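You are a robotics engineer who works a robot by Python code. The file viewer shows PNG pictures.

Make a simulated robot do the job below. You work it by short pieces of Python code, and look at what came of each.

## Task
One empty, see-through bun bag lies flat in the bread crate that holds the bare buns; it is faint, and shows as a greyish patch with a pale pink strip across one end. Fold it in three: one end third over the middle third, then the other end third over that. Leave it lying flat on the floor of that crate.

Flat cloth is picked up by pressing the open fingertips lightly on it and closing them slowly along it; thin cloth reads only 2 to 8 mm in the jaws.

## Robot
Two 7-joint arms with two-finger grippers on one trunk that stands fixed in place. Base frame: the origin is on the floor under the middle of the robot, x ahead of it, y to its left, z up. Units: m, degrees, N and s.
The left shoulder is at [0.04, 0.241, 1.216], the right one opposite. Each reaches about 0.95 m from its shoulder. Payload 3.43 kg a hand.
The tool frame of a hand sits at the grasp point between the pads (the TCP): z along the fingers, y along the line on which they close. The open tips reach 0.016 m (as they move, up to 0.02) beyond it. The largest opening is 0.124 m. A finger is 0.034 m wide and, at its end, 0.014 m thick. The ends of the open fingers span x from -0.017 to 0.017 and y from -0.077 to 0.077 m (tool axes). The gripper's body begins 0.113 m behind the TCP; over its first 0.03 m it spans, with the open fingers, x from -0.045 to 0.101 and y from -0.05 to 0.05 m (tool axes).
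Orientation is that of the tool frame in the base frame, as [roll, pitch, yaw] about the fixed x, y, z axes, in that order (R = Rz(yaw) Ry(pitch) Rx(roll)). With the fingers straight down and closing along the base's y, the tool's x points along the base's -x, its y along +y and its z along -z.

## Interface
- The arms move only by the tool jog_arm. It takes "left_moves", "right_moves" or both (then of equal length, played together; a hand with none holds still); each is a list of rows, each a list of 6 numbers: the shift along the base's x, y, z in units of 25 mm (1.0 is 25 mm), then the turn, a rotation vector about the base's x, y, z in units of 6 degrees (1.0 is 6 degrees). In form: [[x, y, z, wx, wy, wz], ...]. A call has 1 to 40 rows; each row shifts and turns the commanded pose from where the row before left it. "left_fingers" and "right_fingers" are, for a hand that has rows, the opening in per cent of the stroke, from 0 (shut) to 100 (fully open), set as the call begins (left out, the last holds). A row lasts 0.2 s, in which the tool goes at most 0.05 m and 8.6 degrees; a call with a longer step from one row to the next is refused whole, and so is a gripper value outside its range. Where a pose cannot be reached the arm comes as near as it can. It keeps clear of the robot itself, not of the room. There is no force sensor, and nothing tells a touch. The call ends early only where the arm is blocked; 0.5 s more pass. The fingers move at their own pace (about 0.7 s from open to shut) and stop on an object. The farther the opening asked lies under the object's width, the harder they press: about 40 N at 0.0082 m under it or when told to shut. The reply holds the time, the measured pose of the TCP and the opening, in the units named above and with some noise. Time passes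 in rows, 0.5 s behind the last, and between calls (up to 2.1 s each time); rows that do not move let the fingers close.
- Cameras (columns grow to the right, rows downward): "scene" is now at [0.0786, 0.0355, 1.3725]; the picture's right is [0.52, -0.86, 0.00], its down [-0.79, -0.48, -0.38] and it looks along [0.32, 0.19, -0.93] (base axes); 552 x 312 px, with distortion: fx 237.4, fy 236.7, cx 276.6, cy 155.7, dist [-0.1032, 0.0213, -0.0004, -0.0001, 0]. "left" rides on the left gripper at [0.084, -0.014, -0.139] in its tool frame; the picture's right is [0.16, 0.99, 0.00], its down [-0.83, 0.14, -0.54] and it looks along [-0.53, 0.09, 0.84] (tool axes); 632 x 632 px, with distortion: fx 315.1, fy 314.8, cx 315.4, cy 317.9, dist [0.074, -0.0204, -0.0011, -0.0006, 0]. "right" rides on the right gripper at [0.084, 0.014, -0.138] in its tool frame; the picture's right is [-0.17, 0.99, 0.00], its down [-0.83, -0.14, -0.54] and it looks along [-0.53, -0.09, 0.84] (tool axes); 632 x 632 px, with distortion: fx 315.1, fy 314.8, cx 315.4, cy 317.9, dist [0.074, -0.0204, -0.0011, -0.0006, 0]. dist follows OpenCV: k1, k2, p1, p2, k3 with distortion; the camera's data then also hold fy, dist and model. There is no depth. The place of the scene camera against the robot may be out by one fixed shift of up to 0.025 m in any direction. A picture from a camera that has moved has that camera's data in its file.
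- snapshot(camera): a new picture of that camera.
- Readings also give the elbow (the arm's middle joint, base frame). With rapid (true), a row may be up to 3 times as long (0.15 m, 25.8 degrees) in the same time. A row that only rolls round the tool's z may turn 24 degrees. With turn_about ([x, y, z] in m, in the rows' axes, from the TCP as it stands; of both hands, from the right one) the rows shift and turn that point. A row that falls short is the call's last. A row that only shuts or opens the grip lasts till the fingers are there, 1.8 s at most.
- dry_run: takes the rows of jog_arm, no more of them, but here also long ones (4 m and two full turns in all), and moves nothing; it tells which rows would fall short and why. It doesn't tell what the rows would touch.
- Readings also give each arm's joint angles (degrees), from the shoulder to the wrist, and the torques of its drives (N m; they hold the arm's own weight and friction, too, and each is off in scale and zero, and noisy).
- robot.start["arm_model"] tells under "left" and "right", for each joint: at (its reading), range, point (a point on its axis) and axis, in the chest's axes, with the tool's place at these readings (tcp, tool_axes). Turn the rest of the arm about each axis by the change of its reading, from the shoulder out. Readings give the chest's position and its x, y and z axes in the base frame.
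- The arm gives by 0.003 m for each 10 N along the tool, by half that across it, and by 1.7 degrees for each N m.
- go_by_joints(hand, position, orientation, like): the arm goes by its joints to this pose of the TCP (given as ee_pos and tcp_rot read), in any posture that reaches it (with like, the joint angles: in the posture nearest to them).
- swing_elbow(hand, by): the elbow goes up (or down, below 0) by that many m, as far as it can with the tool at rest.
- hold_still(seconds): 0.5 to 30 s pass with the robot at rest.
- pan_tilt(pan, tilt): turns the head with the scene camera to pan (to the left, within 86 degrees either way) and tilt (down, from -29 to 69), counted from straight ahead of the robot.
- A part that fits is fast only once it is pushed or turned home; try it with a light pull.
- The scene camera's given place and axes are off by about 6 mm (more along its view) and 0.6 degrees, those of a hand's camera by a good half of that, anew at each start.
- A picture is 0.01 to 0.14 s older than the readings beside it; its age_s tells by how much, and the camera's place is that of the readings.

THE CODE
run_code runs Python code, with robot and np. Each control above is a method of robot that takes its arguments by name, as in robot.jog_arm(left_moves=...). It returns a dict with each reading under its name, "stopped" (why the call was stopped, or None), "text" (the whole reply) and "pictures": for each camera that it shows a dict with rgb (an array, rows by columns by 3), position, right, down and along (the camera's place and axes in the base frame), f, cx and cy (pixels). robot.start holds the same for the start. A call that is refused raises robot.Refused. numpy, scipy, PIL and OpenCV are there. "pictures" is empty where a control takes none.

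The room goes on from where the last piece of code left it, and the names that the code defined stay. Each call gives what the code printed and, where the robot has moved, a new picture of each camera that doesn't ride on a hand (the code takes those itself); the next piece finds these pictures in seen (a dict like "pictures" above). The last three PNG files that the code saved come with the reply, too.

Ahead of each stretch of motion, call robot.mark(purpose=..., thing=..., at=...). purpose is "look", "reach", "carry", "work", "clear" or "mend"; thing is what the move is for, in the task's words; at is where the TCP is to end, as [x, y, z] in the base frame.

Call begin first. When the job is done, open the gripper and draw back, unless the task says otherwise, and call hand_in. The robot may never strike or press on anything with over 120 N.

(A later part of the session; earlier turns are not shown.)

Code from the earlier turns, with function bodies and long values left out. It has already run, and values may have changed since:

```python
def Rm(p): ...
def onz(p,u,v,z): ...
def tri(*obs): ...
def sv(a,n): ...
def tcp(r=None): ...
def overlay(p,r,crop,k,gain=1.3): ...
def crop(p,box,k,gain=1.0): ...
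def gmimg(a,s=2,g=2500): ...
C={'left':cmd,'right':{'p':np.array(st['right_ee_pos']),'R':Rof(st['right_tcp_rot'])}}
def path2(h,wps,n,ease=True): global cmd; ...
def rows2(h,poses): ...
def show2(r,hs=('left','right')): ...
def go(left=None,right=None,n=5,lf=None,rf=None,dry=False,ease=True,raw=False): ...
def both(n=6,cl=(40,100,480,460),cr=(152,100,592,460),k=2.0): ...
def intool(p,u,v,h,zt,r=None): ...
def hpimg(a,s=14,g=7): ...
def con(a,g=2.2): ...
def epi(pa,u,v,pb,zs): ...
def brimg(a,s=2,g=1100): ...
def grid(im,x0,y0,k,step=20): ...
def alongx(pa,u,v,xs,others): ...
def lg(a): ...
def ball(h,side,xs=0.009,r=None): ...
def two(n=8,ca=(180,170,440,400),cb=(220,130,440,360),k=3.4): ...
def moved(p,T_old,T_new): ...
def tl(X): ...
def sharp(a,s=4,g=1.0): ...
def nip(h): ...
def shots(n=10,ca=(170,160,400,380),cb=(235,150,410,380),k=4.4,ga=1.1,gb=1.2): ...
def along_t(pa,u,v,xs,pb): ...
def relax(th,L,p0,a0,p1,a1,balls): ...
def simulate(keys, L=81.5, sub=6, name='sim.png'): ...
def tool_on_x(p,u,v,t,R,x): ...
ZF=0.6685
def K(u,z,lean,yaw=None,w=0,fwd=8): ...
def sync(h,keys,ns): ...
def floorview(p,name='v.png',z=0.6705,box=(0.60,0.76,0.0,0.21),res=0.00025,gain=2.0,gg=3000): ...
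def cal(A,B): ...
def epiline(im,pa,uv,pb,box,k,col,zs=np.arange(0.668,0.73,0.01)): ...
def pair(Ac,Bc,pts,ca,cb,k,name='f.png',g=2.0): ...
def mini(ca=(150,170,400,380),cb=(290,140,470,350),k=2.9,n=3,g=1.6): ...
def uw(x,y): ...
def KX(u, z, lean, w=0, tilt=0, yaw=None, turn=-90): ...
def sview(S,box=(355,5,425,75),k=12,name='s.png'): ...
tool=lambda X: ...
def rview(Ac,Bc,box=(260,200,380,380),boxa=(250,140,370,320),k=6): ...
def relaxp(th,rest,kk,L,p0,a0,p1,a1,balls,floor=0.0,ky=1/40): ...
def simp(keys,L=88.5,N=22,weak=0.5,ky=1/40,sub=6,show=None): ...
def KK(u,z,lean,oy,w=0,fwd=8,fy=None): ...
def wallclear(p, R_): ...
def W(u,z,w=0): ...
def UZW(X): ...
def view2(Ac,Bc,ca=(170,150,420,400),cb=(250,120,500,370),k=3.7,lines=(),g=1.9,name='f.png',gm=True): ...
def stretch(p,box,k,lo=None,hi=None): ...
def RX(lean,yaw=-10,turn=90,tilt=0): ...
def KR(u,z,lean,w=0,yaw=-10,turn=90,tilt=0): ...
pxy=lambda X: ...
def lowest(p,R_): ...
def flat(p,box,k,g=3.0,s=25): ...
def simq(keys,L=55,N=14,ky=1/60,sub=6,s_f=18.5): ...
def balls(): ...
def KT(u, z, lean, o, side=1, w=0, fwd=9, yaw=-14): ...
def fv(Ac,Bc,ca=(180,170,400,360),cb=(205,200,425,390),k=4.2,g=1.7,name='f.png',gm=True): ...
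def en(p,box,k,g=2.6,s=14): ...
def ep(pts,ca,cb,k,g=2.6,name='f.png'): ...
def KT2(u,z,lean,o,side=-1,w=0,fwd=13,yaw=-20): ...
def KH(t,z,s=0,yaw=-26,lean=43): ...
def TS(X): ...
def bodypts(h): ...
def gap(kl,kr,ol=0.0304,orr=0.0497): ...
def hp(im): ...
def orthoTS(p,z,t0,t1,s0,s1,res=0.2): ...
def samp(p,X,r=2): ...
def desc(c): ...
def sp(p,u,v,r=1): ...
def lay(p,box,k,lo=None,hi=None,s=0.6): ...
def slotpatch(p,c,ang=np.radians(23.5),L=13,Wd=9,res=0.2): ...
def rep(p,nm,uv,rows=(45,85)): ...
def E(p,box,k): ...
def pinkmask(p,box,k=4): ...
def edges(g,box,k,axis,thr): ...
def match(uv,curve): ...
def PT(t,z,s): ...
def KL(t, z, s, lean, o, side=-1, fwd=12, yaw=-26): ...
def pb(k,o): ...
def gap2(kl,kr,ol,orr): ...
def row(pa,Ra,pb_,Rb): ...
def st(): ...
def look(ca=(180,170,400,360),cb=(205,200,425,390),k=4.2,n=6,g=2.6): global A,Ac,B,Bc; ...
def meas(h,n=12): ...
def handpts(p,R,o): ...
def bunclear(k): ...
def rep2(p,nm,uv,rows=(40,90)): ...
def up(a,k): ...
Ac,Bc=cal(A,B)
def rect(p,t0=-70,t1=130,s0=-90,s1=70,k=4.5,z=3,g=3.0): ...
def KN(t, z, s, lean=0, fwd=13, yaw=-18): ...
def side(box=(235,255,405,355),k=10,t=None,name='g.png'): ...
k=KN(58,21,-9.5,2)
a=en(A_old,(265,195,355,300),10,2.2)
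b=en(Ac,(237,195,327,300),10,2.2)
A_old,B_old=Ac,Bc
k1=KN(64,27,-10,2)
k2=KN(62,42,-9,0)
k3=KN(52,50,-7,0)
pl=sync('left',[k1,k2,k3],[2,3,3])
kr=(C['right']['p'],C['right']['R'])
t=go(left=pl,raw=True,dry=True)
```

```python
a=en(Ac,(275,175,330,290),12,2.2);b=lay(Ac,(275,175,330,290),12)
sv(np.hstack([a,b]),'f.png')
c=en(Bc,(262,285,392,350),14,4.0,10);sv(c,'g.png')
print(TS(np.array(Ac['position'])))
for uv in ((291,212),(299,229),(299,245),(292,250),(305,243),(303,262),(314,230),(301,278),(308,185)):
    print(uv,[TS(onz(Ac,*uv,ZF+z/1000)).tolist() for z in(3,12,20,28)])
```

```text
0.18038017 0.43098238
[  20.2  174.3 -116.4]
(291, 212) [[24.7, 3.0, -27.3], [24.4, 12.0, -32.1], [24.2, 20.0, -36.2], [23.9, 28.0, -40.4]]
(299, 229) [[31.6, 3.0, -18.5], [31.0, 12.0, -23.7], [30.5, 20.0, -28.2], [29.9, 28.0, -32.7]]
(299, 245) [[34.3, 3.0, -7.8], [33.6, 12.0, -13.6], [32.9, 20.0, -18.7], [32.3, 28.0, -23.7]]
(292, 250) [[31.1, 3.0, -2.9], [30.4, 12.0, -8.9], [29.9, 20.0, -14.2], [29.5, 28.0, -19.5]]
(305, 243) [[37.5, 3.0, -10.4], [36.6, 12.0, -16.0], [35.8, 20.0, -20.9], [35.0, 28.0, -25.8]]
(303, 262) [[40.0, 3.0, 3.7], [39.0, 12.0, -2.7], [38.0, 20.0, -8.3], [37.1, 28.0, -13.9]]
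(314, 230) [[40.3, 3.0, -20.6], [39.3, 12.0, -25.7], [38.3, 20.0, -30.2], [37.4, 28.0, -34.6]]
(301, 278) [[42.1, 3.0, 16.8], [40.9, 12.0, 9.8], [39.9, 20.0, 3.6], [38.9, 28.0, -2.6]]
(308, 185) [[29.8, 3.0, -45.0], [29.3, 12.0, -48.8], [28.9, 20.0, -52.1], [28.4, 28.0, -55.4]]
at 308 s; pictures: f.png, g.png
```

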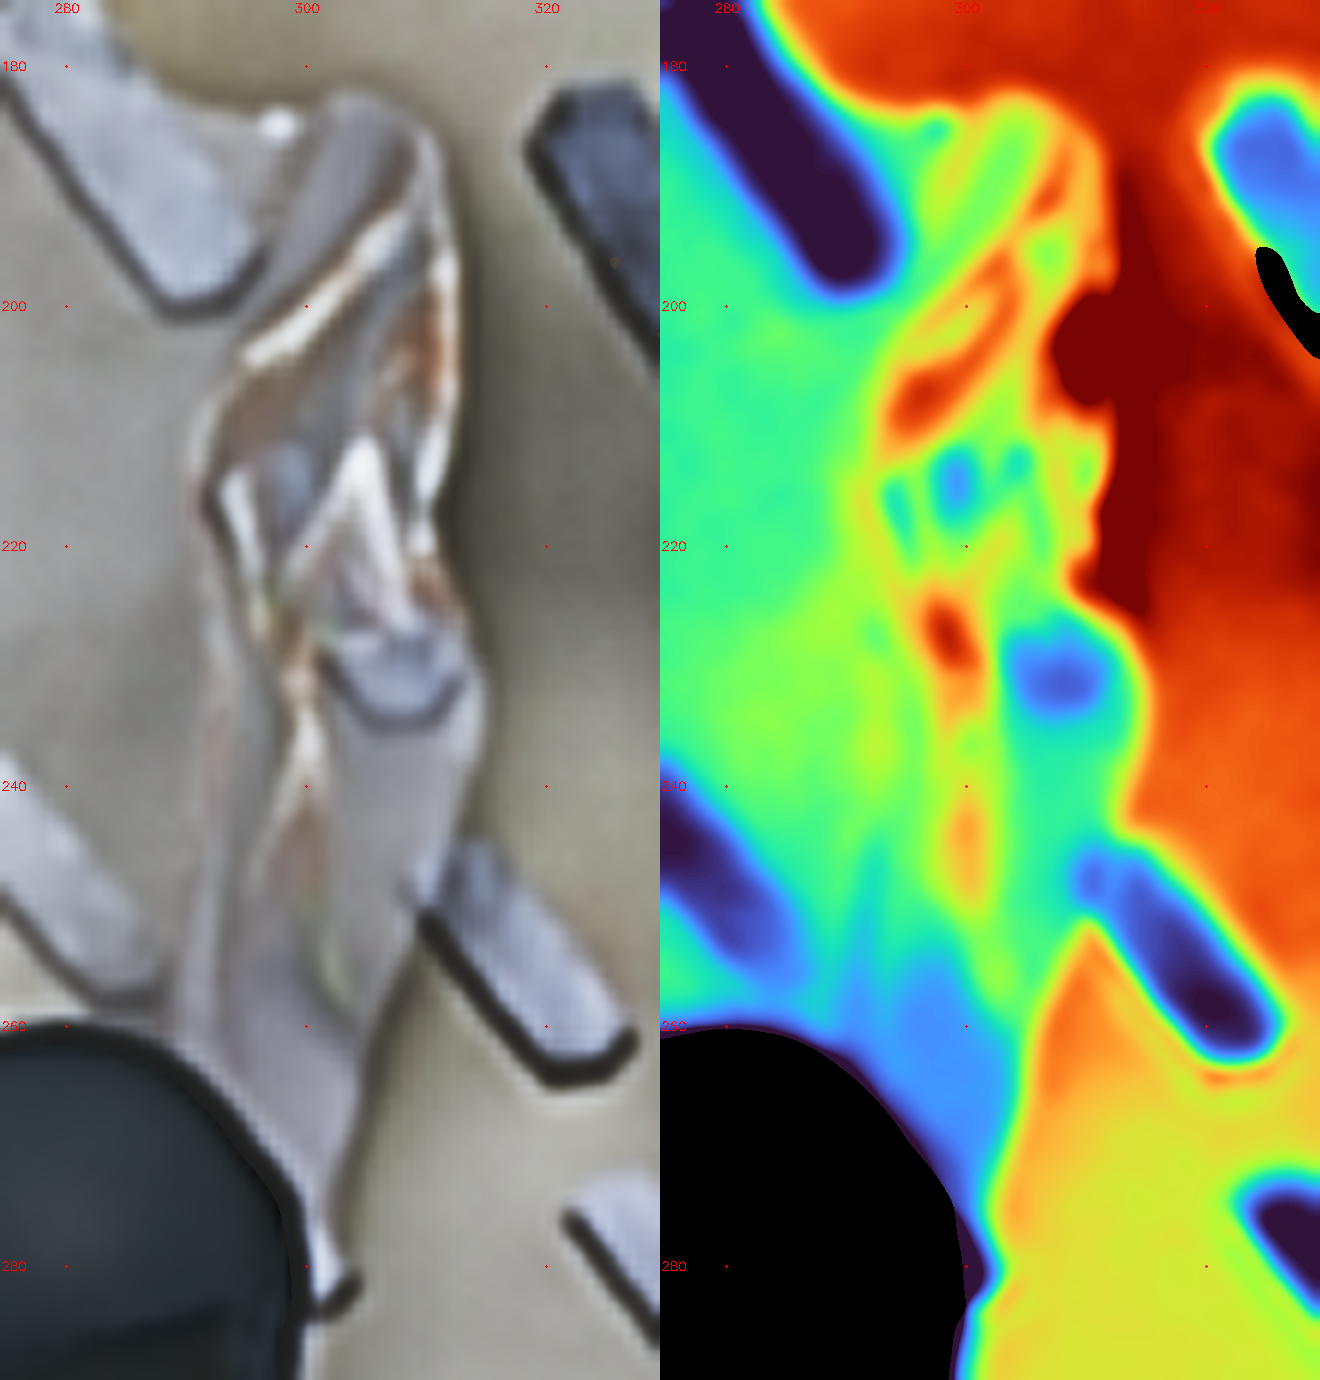

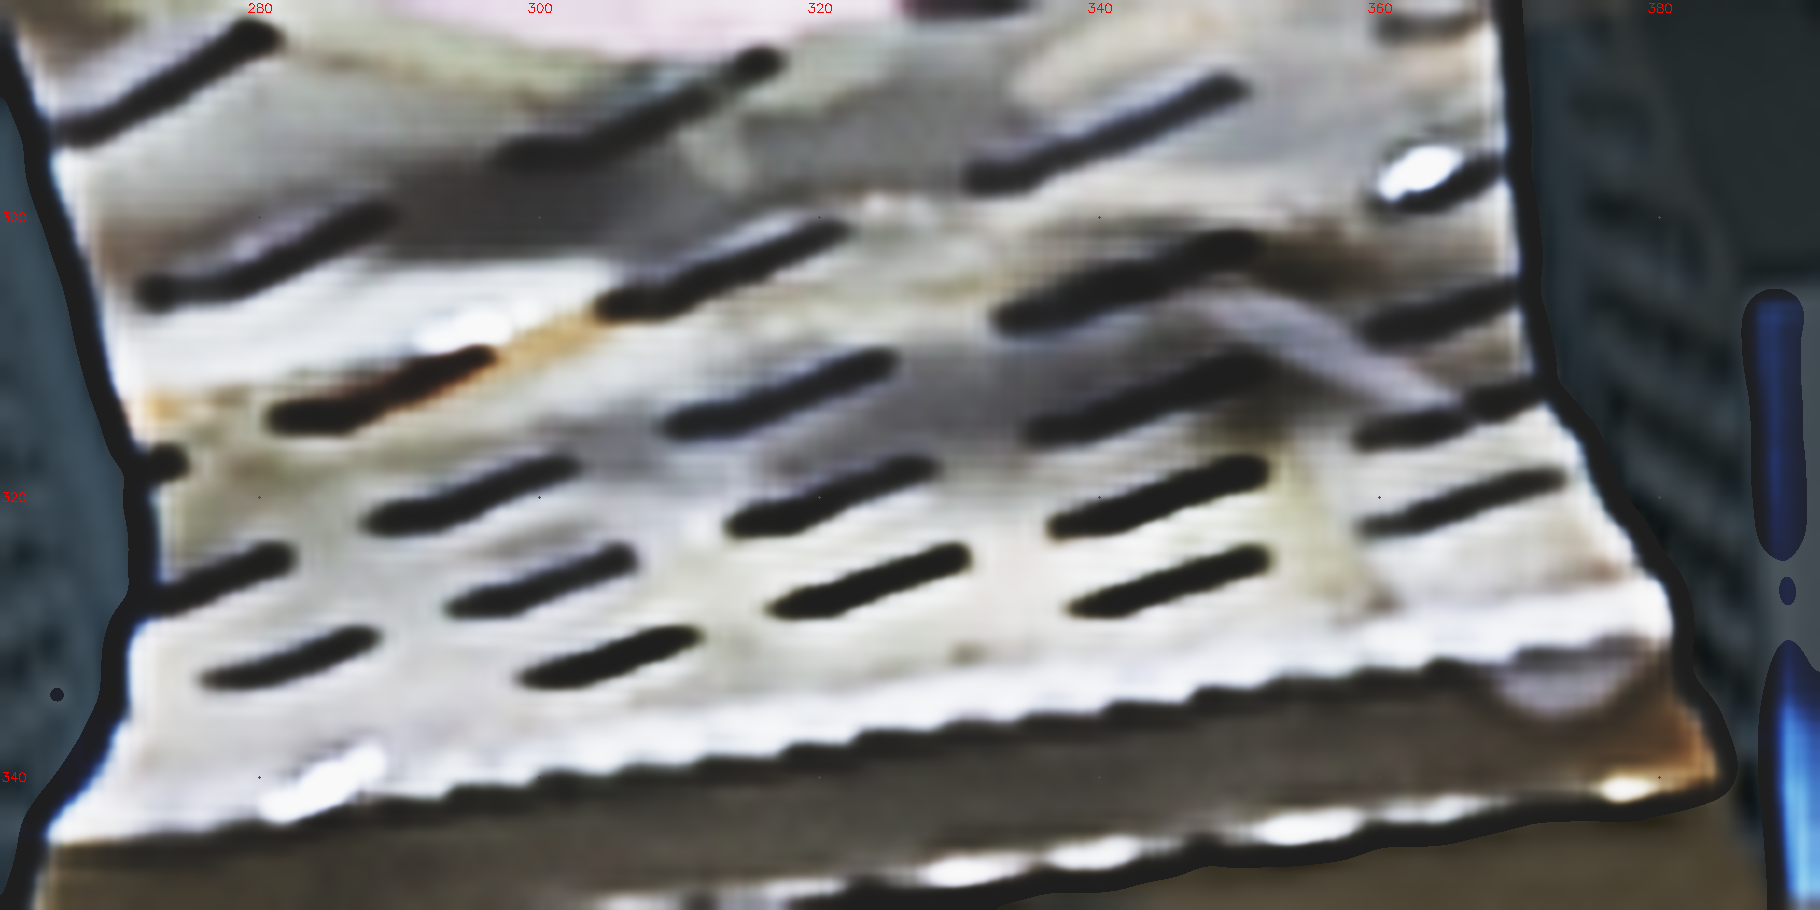

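```python
for fw in (13,15):
  for s_ in (6,9):
    k1=KN(43,46,s_-3,0,fwd=fw);k2=KN(41,32,s_,0,fwd=fw);k3=KN(40.5,17,s_,0,fwd=fw)
    pl=sync('left',[k1,k2,k3],[3,3,4])
    print(fw,s_,[float(gap2(a,kr,14,55.7).split()[1]) for a in pl],gap2(k3,kr,14,55.7),pb(k3,14))
    t=go(left=pl,raw=True,dry=True)
```

```text
13 6 [24.6, 20.7, 17.4, 14.0, 9.6, 6.3, 3.2, 2.0, 3.0, 1.2] fingers 1.2 body 39.4 [[23.1, 15.0, -0.4], [25.6, 19.0, 16.9], [55.4, 15.0, -4.9], [57.8, 19.0, 12.4]]
every row is in reach
13 9 [24.3, 19.9, 16.6, 13.3, 9.1, 5.8, 2.8, 2.1, 1.0, 2.6] fingers 2.6 body 38.8 [[23.1, 15.0, 2.5], [25.6, 19.0, 19.9], [55.4, 15.0, -2.0], [57.9, 19.0, 15.4]]
every row is in reach
15 6 [24.7, 20.9, 17.5, 14.1, 9.7, 6.3, 3.3, 2.3, 2.5, 1.4] fingers 1.4 body 39.4 [[23.1, 14.7, -0.3], [25.6, 19.3, 16.8], [55.4, 14.7, -4.8], [57.8, 19.3, 12.3]]
every row is in reach
15 9 [24.4, 20.0, 16.8, 13.4, 9.3, 5.9, 3.2, 1.9, 1.1, 2.6] fingers 2.6 body 39.1 [[23.2, 14.7, 2.6], [25.6, 19.3, 19.9], [55.4, 14.7, -1.9], [57.8, 19.3, 15.3]]
every row is in reach
at 308 s; pictures: scene
```

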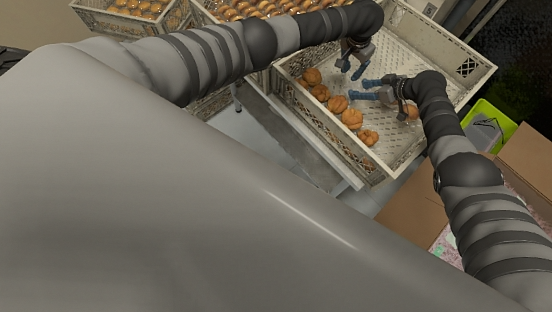

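```python
k1=KN(43,46,4,0);k2=KN(41,32,7,0);k3=KN(41,18,7,0)
pl=sync('left',[k1,k2,k3],[3,3,4])
robot.mark(purpose='mend',thing='bun bag: grip the plain end anew',at=[float(v) for v in k3[0]])
go(left=pl,raw=True,lf=12);st();look(ca=(240,160,400,380),cb=(205,200,425,390),k=4.4,n=14,g=2.4);side(t=42)
```

```text
t 310.0 stopped None
  left [0.717, 0.0823, 0.6954] err mm [ 0.1 -0.1  0.1] rot err [0.1 0.3 0.1] open 0.0148 tau [27.43, -0.66, 3.93, 6.42] q [61.1, -4.0, -59.2, 18.9, 68.9, -70.1, 22.8] elb [0.3628, 0.1914, 1.0556]
[[23.1, 16.1, 0.7], [25.6, 20.1, 18.1], [56.2, 16.1, -4.0], [58.7, 20.1, 13.4], [-8.3, 11.2, 31.4], [4.7, 23.5, 29.6], [-18.8, 11.2, -42.2], [-5.9, 23.5, -44.0]]
at 310 s; pictures: scene, f.png, g.png
```

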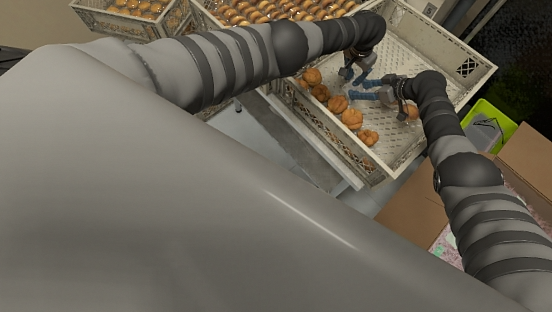

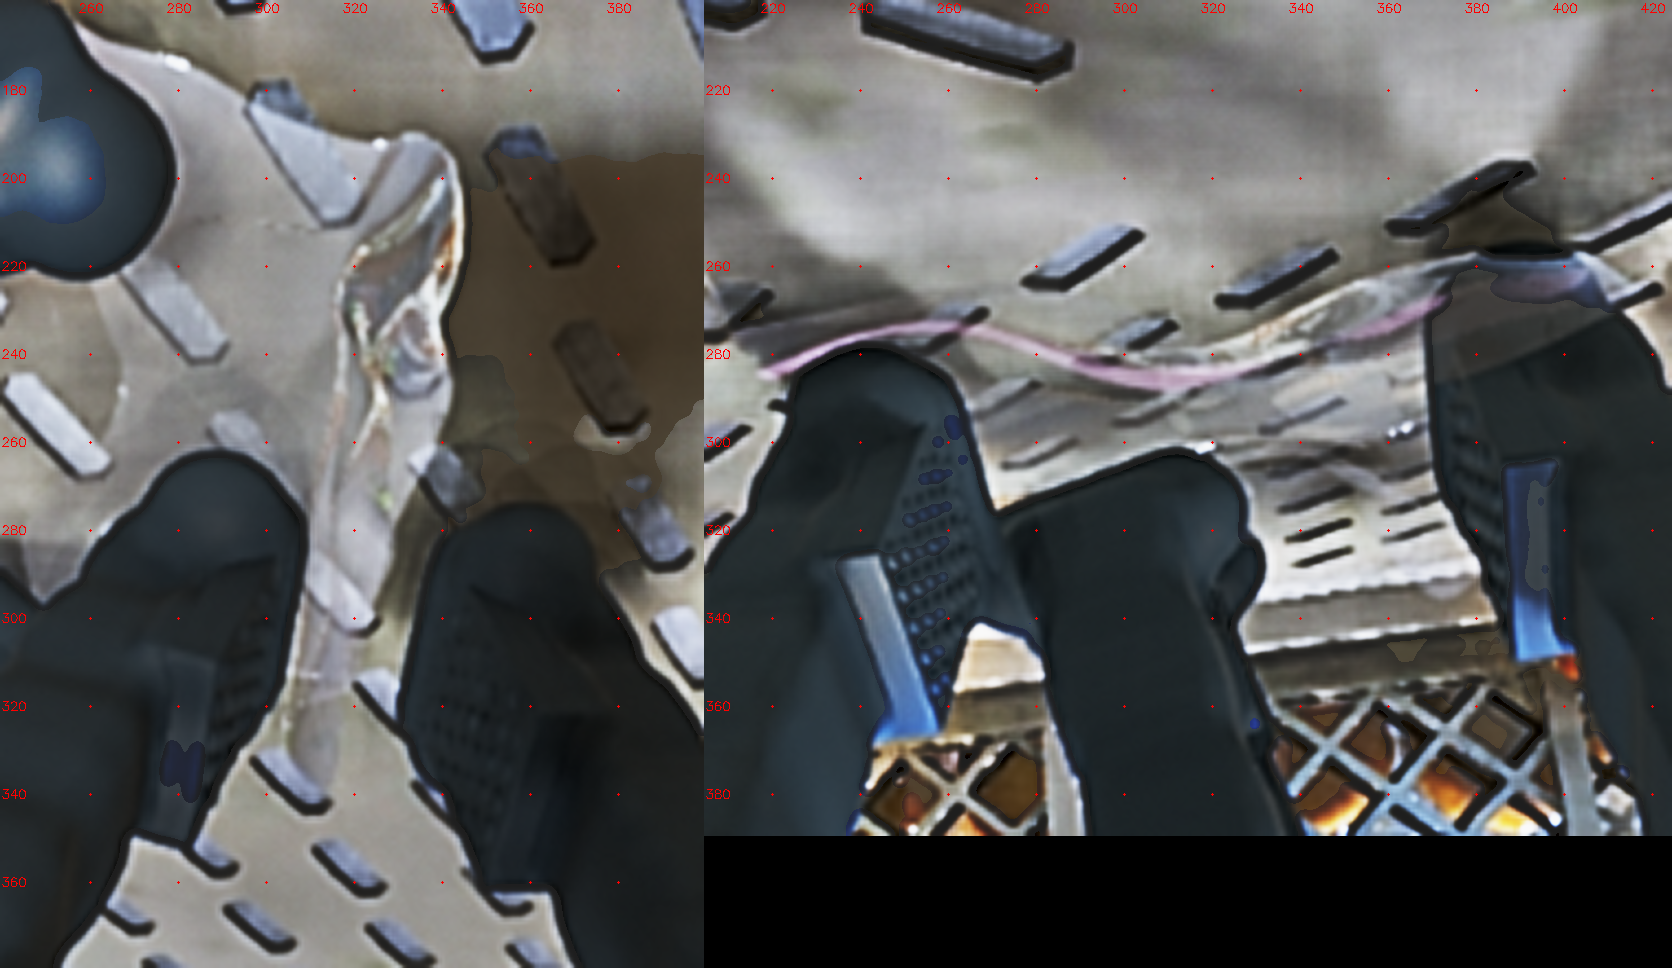

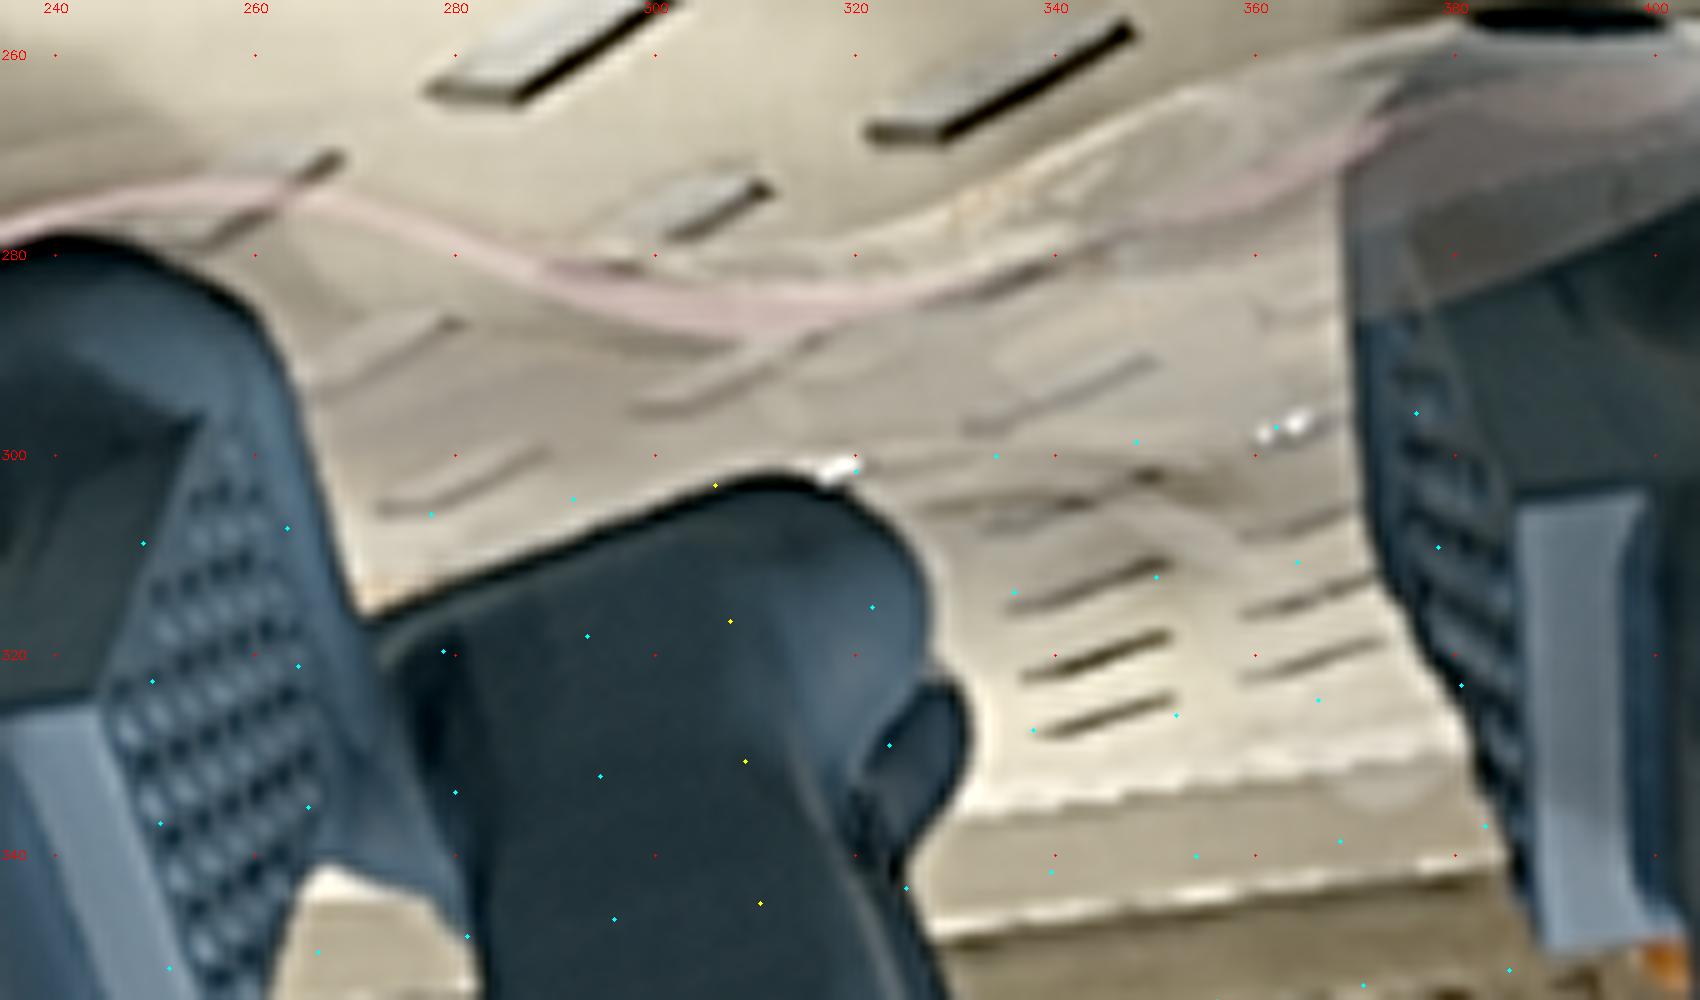

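```python
k=KN(40,18,8,0)
robot.mark(purpose='mend',thing='bun bag: grip the plain end anew',at=[float(v) for v in k[0]])
go(left=sync('left',[k,k],[3,3]),raw=True,lf=0);st();look(ca=(240,160,400,380),cb=(205,200,425,390),k=4.4,n=10,g=2.4)
```

```text
t 311.8 stopped None
  left [0.7174, 0.0809, 0.6956] err mm [ 0.  -0.2  0.3] rot err [ 0.1  0.2 -0. ] open 0.0014 tau [27.39, -1.61, 3.31, 5.86] q [63.0, -7.3, -58.8, 10.9, 69.6, -67.0, 18.0] elb [0.369, 0.1696, 1.0698]
[[28.7, 16.3, 0.7], [31.1, 20.3, 18.1], [48.5, 16.3, -2.0], [51.0, 20.3, 15.3], [-8.3, 11.2, 31.4], [4.7, 23.5, 29.6], [-18.8, 11.2, -42.2], [-5.9, 23.5, -44.0]]
at 312 s; pictures: scene, f.png
```

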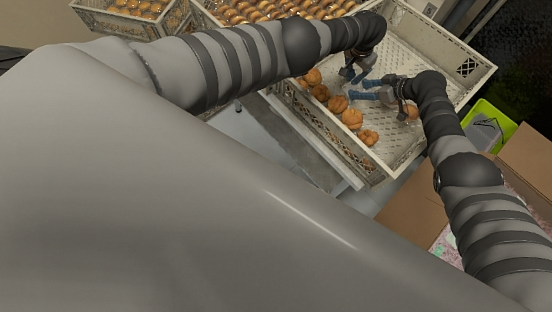

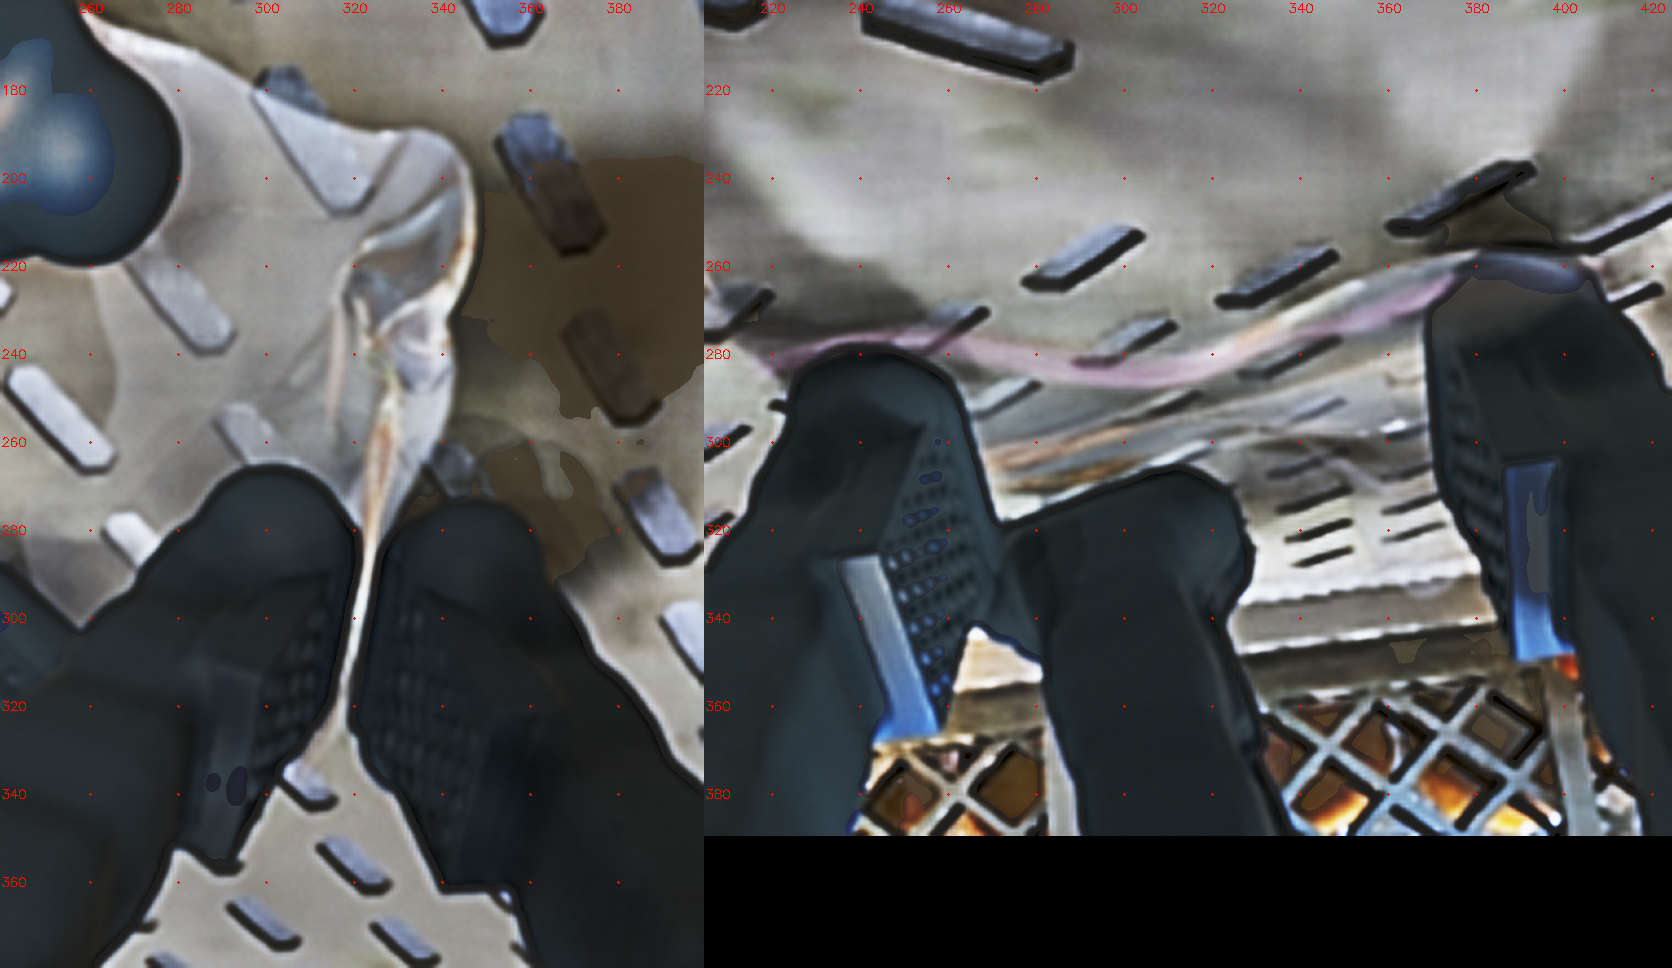

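```python
A_old,B_old=Ac,Bc
k=KN(52,17,4,1)
pl=sync('left',[k],[7])
t=go(left=pl,raw=True,dry=True)
if 'every row' in t:
    robot.mark(purpose='mend',thing='bun bag: pull the crumpled plain end out',at=[float(v) for v in k[0]])
    go(left=pl,raw=True);st();look(ca=(180,160,380,370),cb=(205,200,425,390),k=4.4,n=12,g=2.4)
    sv(np.hstack([rect(A_old,-45,75,-70,50,7.5,8),rect(Ac,-45,75,-70,50,7.5,8)]),'g.png')
```

```text
every row is in reach
t 316.4 stopped None
  left [0.7192, 0.0938, 0.6941] err mm [ 0.2  0.3 -0.2] rot err [-0.   0.3  0.1] open 0.0015 tau [27.31, -0.35, 3.69, 5.85] q [61.8, -4.6, -59.0, 15.8, 68.7, -68.9, 20.5] elb [0.3671, 0.1834, 1.0602]
[[41.2, 14.7, -3.3], [43.6, 18.6, 14.1], [61.1, 15.0, -6.1], [63.5, 19.0, 11.2], [-8.3, 11.2, 31.4], [4.7, 23.5, 29.6], [-18.8, 11.2, -42.2], [-5.9, 23.5, -44.0]]
at 317 s; pictures: scene, f.png, g.png
```

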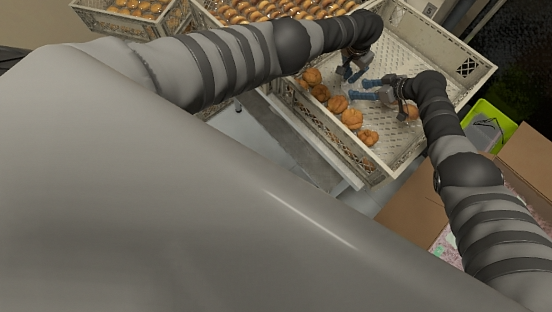

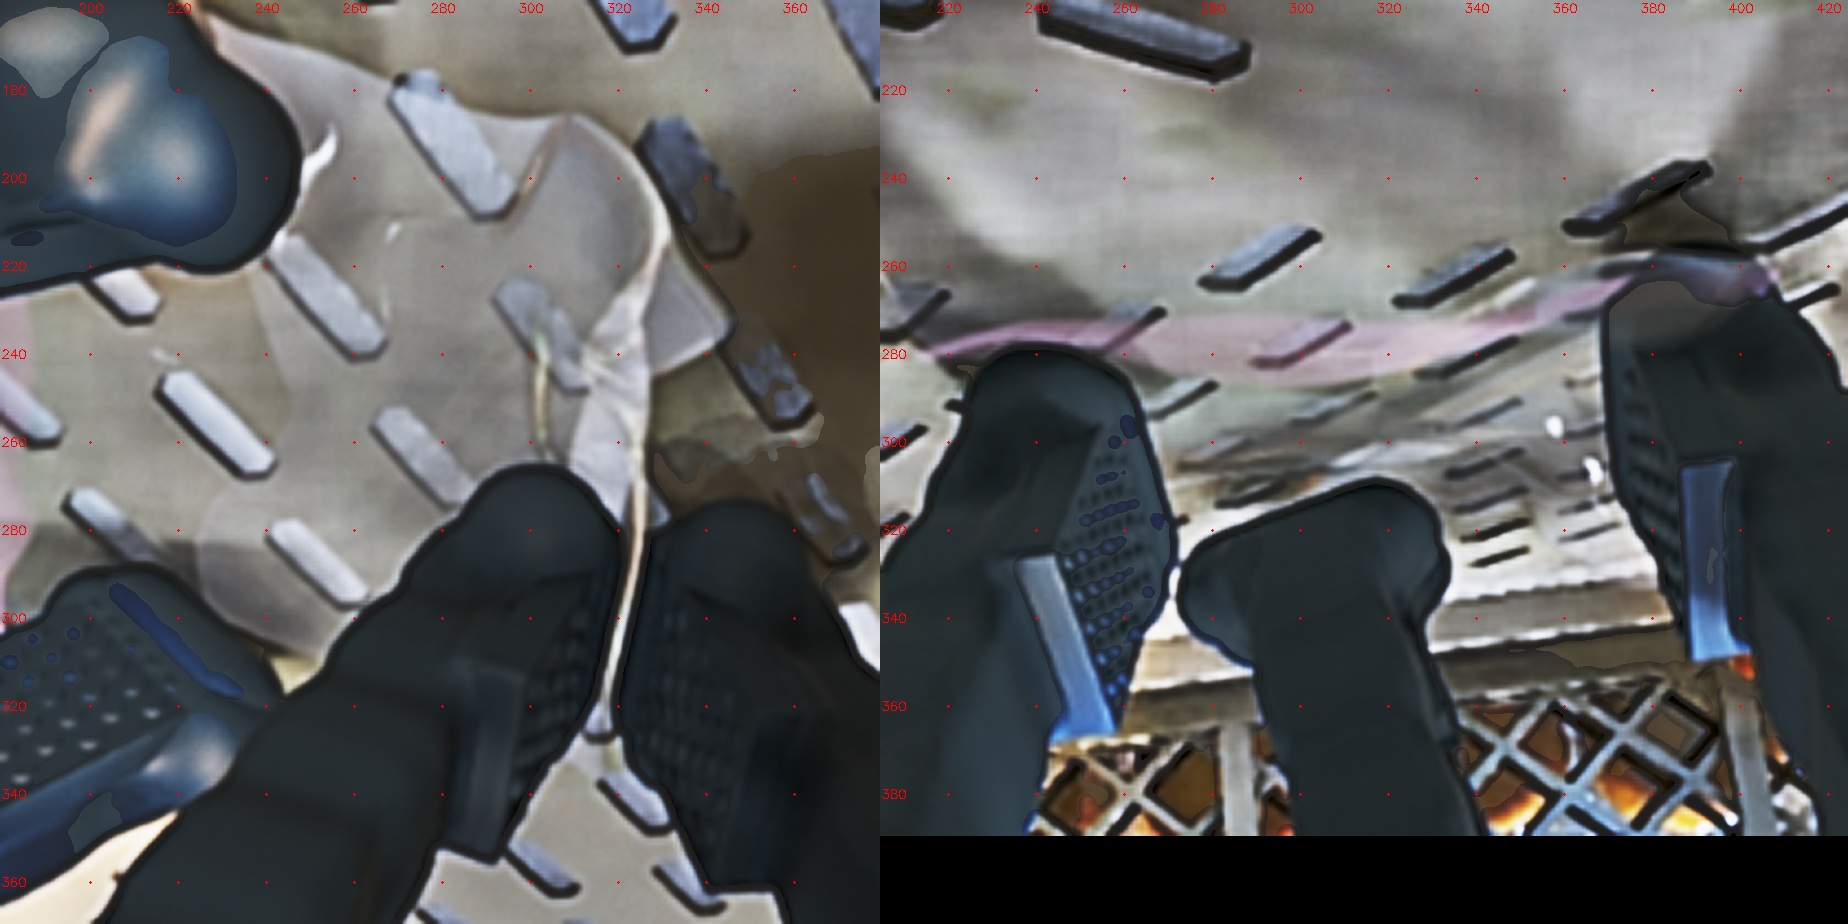

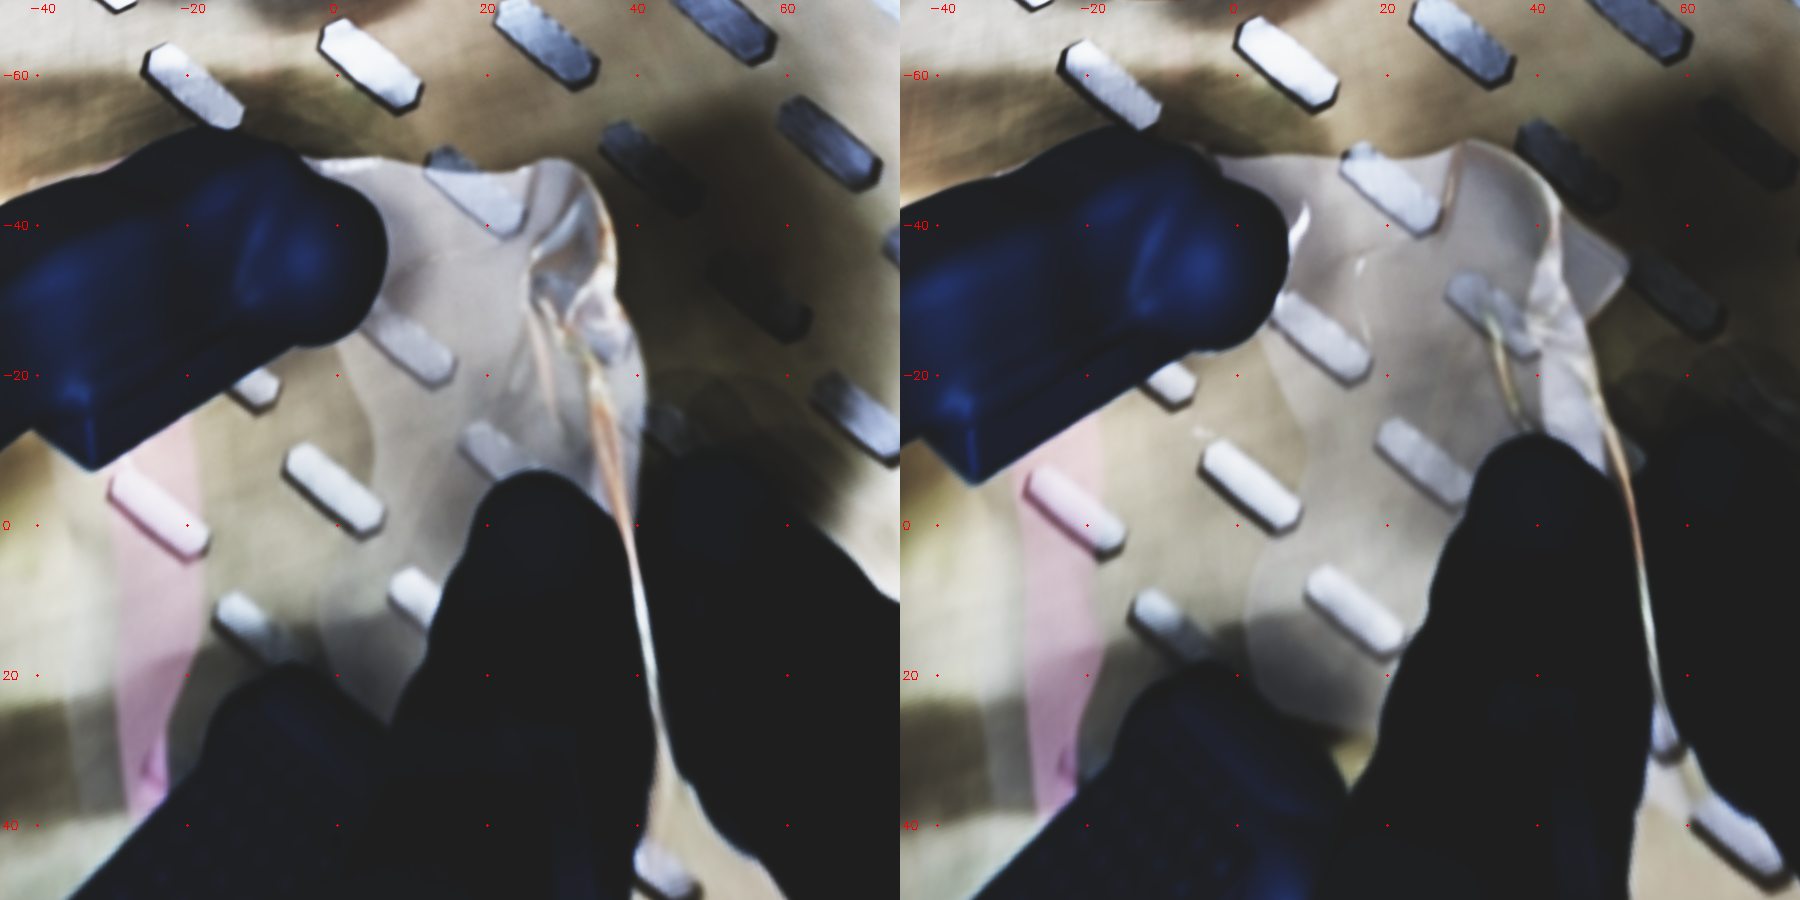

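```python
A_old,B_old=Ac,Bc
k=KN(64,16.5,0,3)
pl=sync('left',[k],[7])
t=go(left=pl,raw=True,dry=True)
if 'every row' in t:
    robot.mark(purpose='mend',thing='bun bag: pull the crumpled plain end out',at=[float(v) for v in k[0]])
    go(left=pl,raw=True);st();look(ca=(160,160,370,370),cb=(205,200,425,390),k=4.3,n=12,g=2.4)
    sv(np.hstack([rect(A_old,-45,75,-70,50,7.5,8),rect(Ac,-45,75,-70,50,7.5,8)]),'g.png')
```

```text
every row is in reach
t 321.1 stopped None
  left [0.7197, 0.1055, 0.6932] err mm [-0.9 -0.2 -0.6] rot err [0.1 0.4 0.1] open 0.0015 tau [28.02, -0.8, 4.24, 5.75] q [60.9, -2.8, -60.1, 19.4, 67.0, -70.3, 23.4] elb [0.3648, 0.1982, 1.0511]
[[52.4, 13.4, -8.1], [54.6, 17.4, 9.3], [72.2, 14.5, -10.9], [74.5, 18.4, 6.5], [-8.3, 11.2, 31.4], [4.7, 23.5, 29.6], [-18.8, 11.2, -42.2], [-5.9, 23.5, -44.0]]
at 322 s; pictures: scene, f.png, g.png
```

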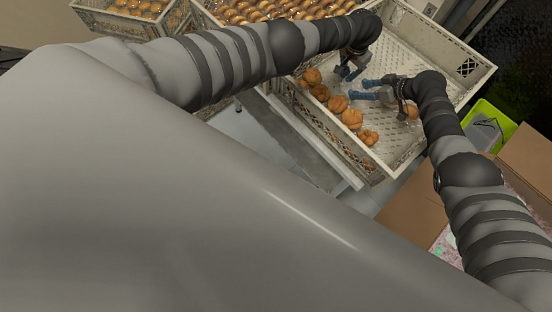

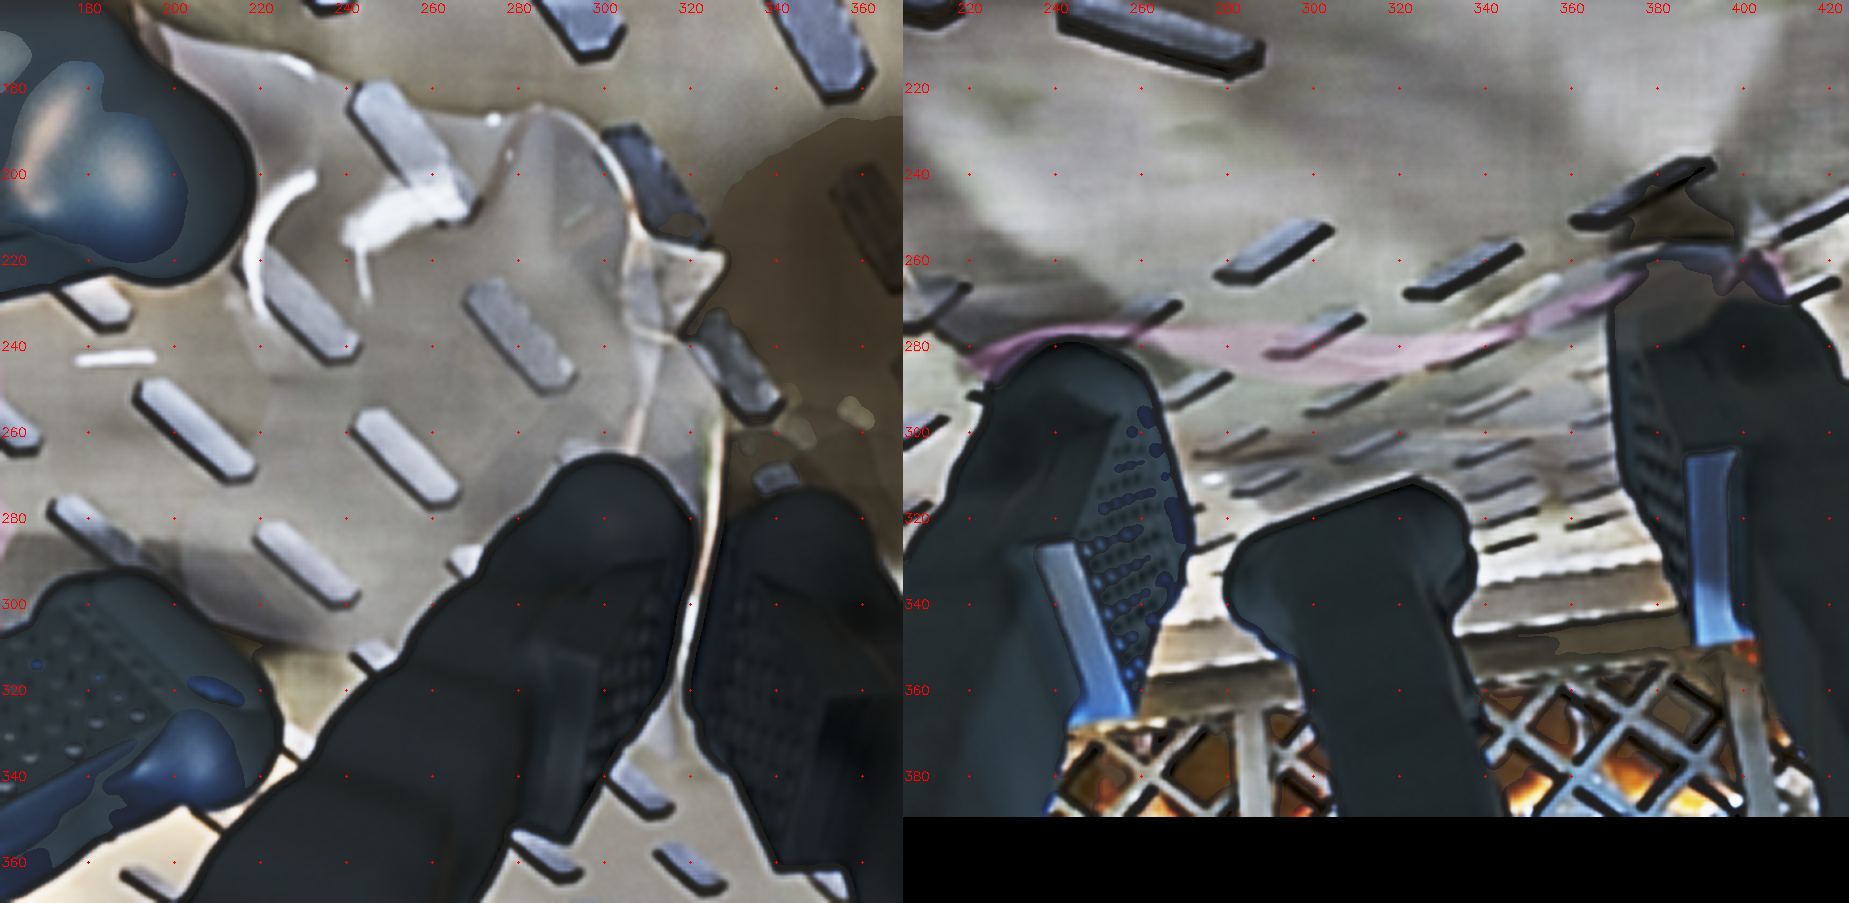

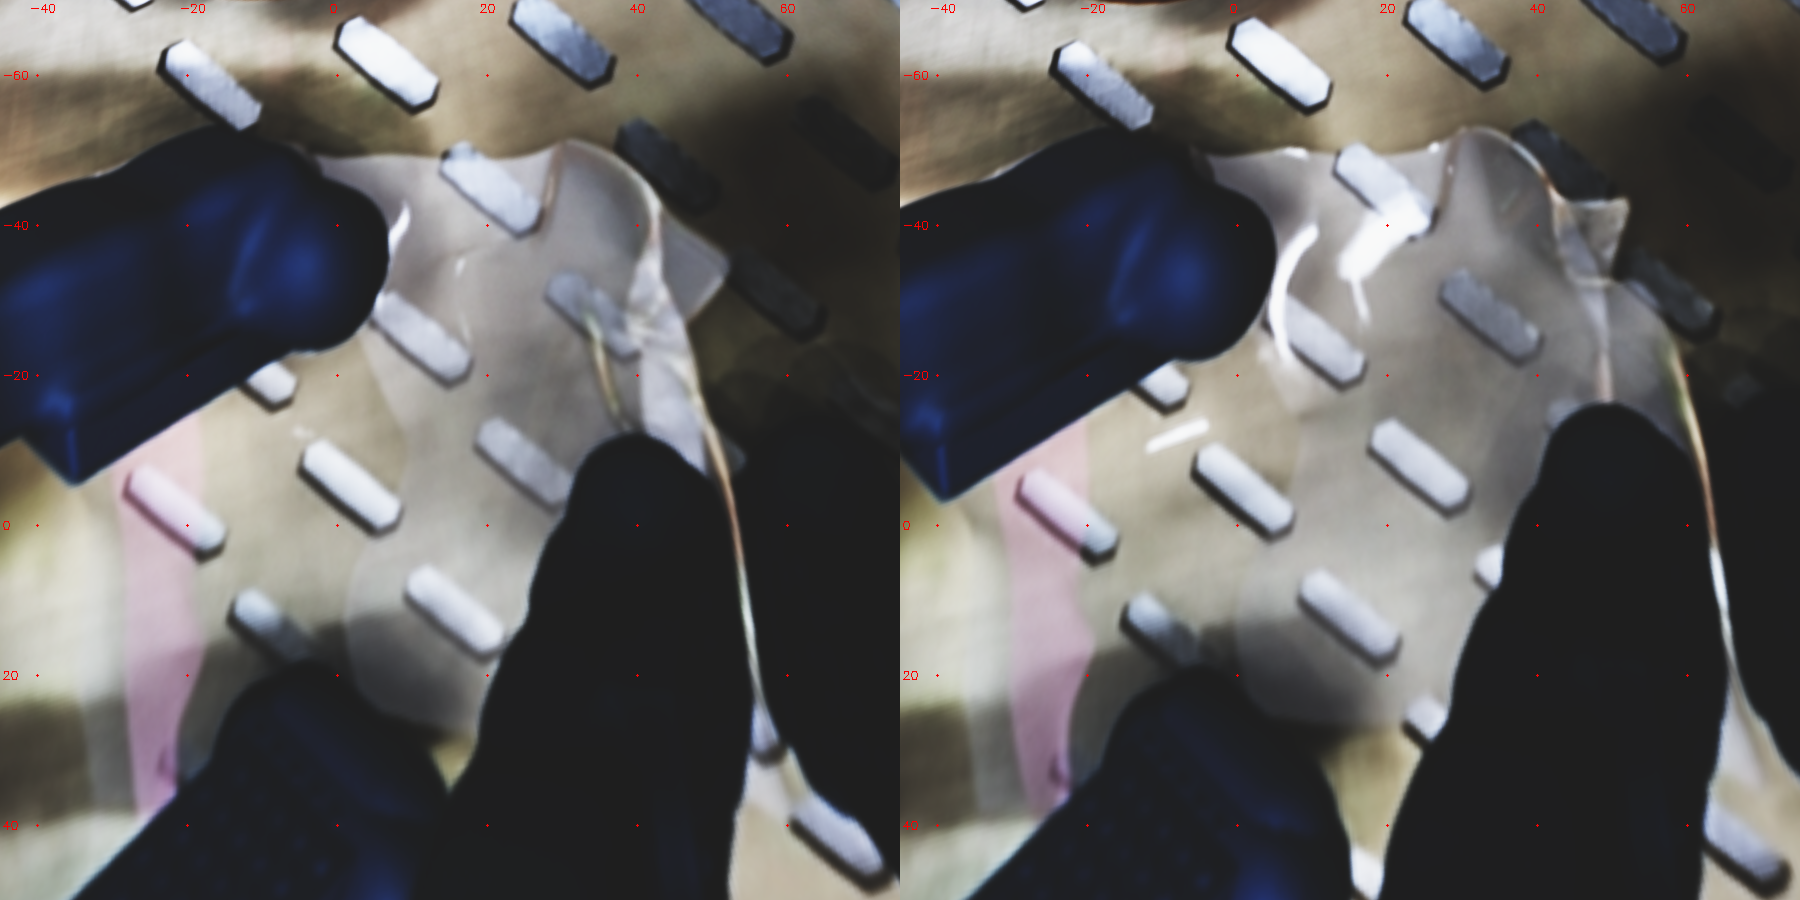

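```python
A_old,B_old=Ac,Bc
k=KN(76,16.5,-1,5)
pl=sync('left',[k],[7]);print(wallclear(*k))
t=go(left=pl,raw=True,dry=True)
if 'every row' in t:
    robot.mark(purpose='mend',thing='bun bag: pull the crumpled plain end out',at=[float(v) for v in k[0]])
    go(left=pl,raw=True);st();look(ca=(140,160,360,370),cb=(205,200,425,390),k=4.2,n=12,g=2.4)
    sv(np.hstack([rect(A_old,-45,95,-70,50,6.5,8),rect(Ac,-45,95,-70,50,6.5,8)]),'g.png')
```

```text
(31, 259)
every row is in reach
t 325.8 stopped None
  left [0.7238, 0.1158, 0.6938] err mm [-1.  -0.8  0.1] rot err [0.  0.5 0.2] open 0.0015 tau [29.15, 0.89, 3.59, 4.93] q [61.7, -3.5, -60.6, 17.0, 65.8, -69.4, 22.5] elb [0.3675, 0.1924, 1.0584]
[[63.7, 13.7, -9.0], [65.9, 17.6, 8.5], [83.6, 15.5, -11.7], [85.7, 19.3, 5.7], [-7.2, 12.4, 32.2], [5.7, 24.8, 30.4], [-17.6, 12.3, -41.3], [-4.7, 24.7, -43.3]]
at 326 s; pictures: scene, f.png, g.png
```

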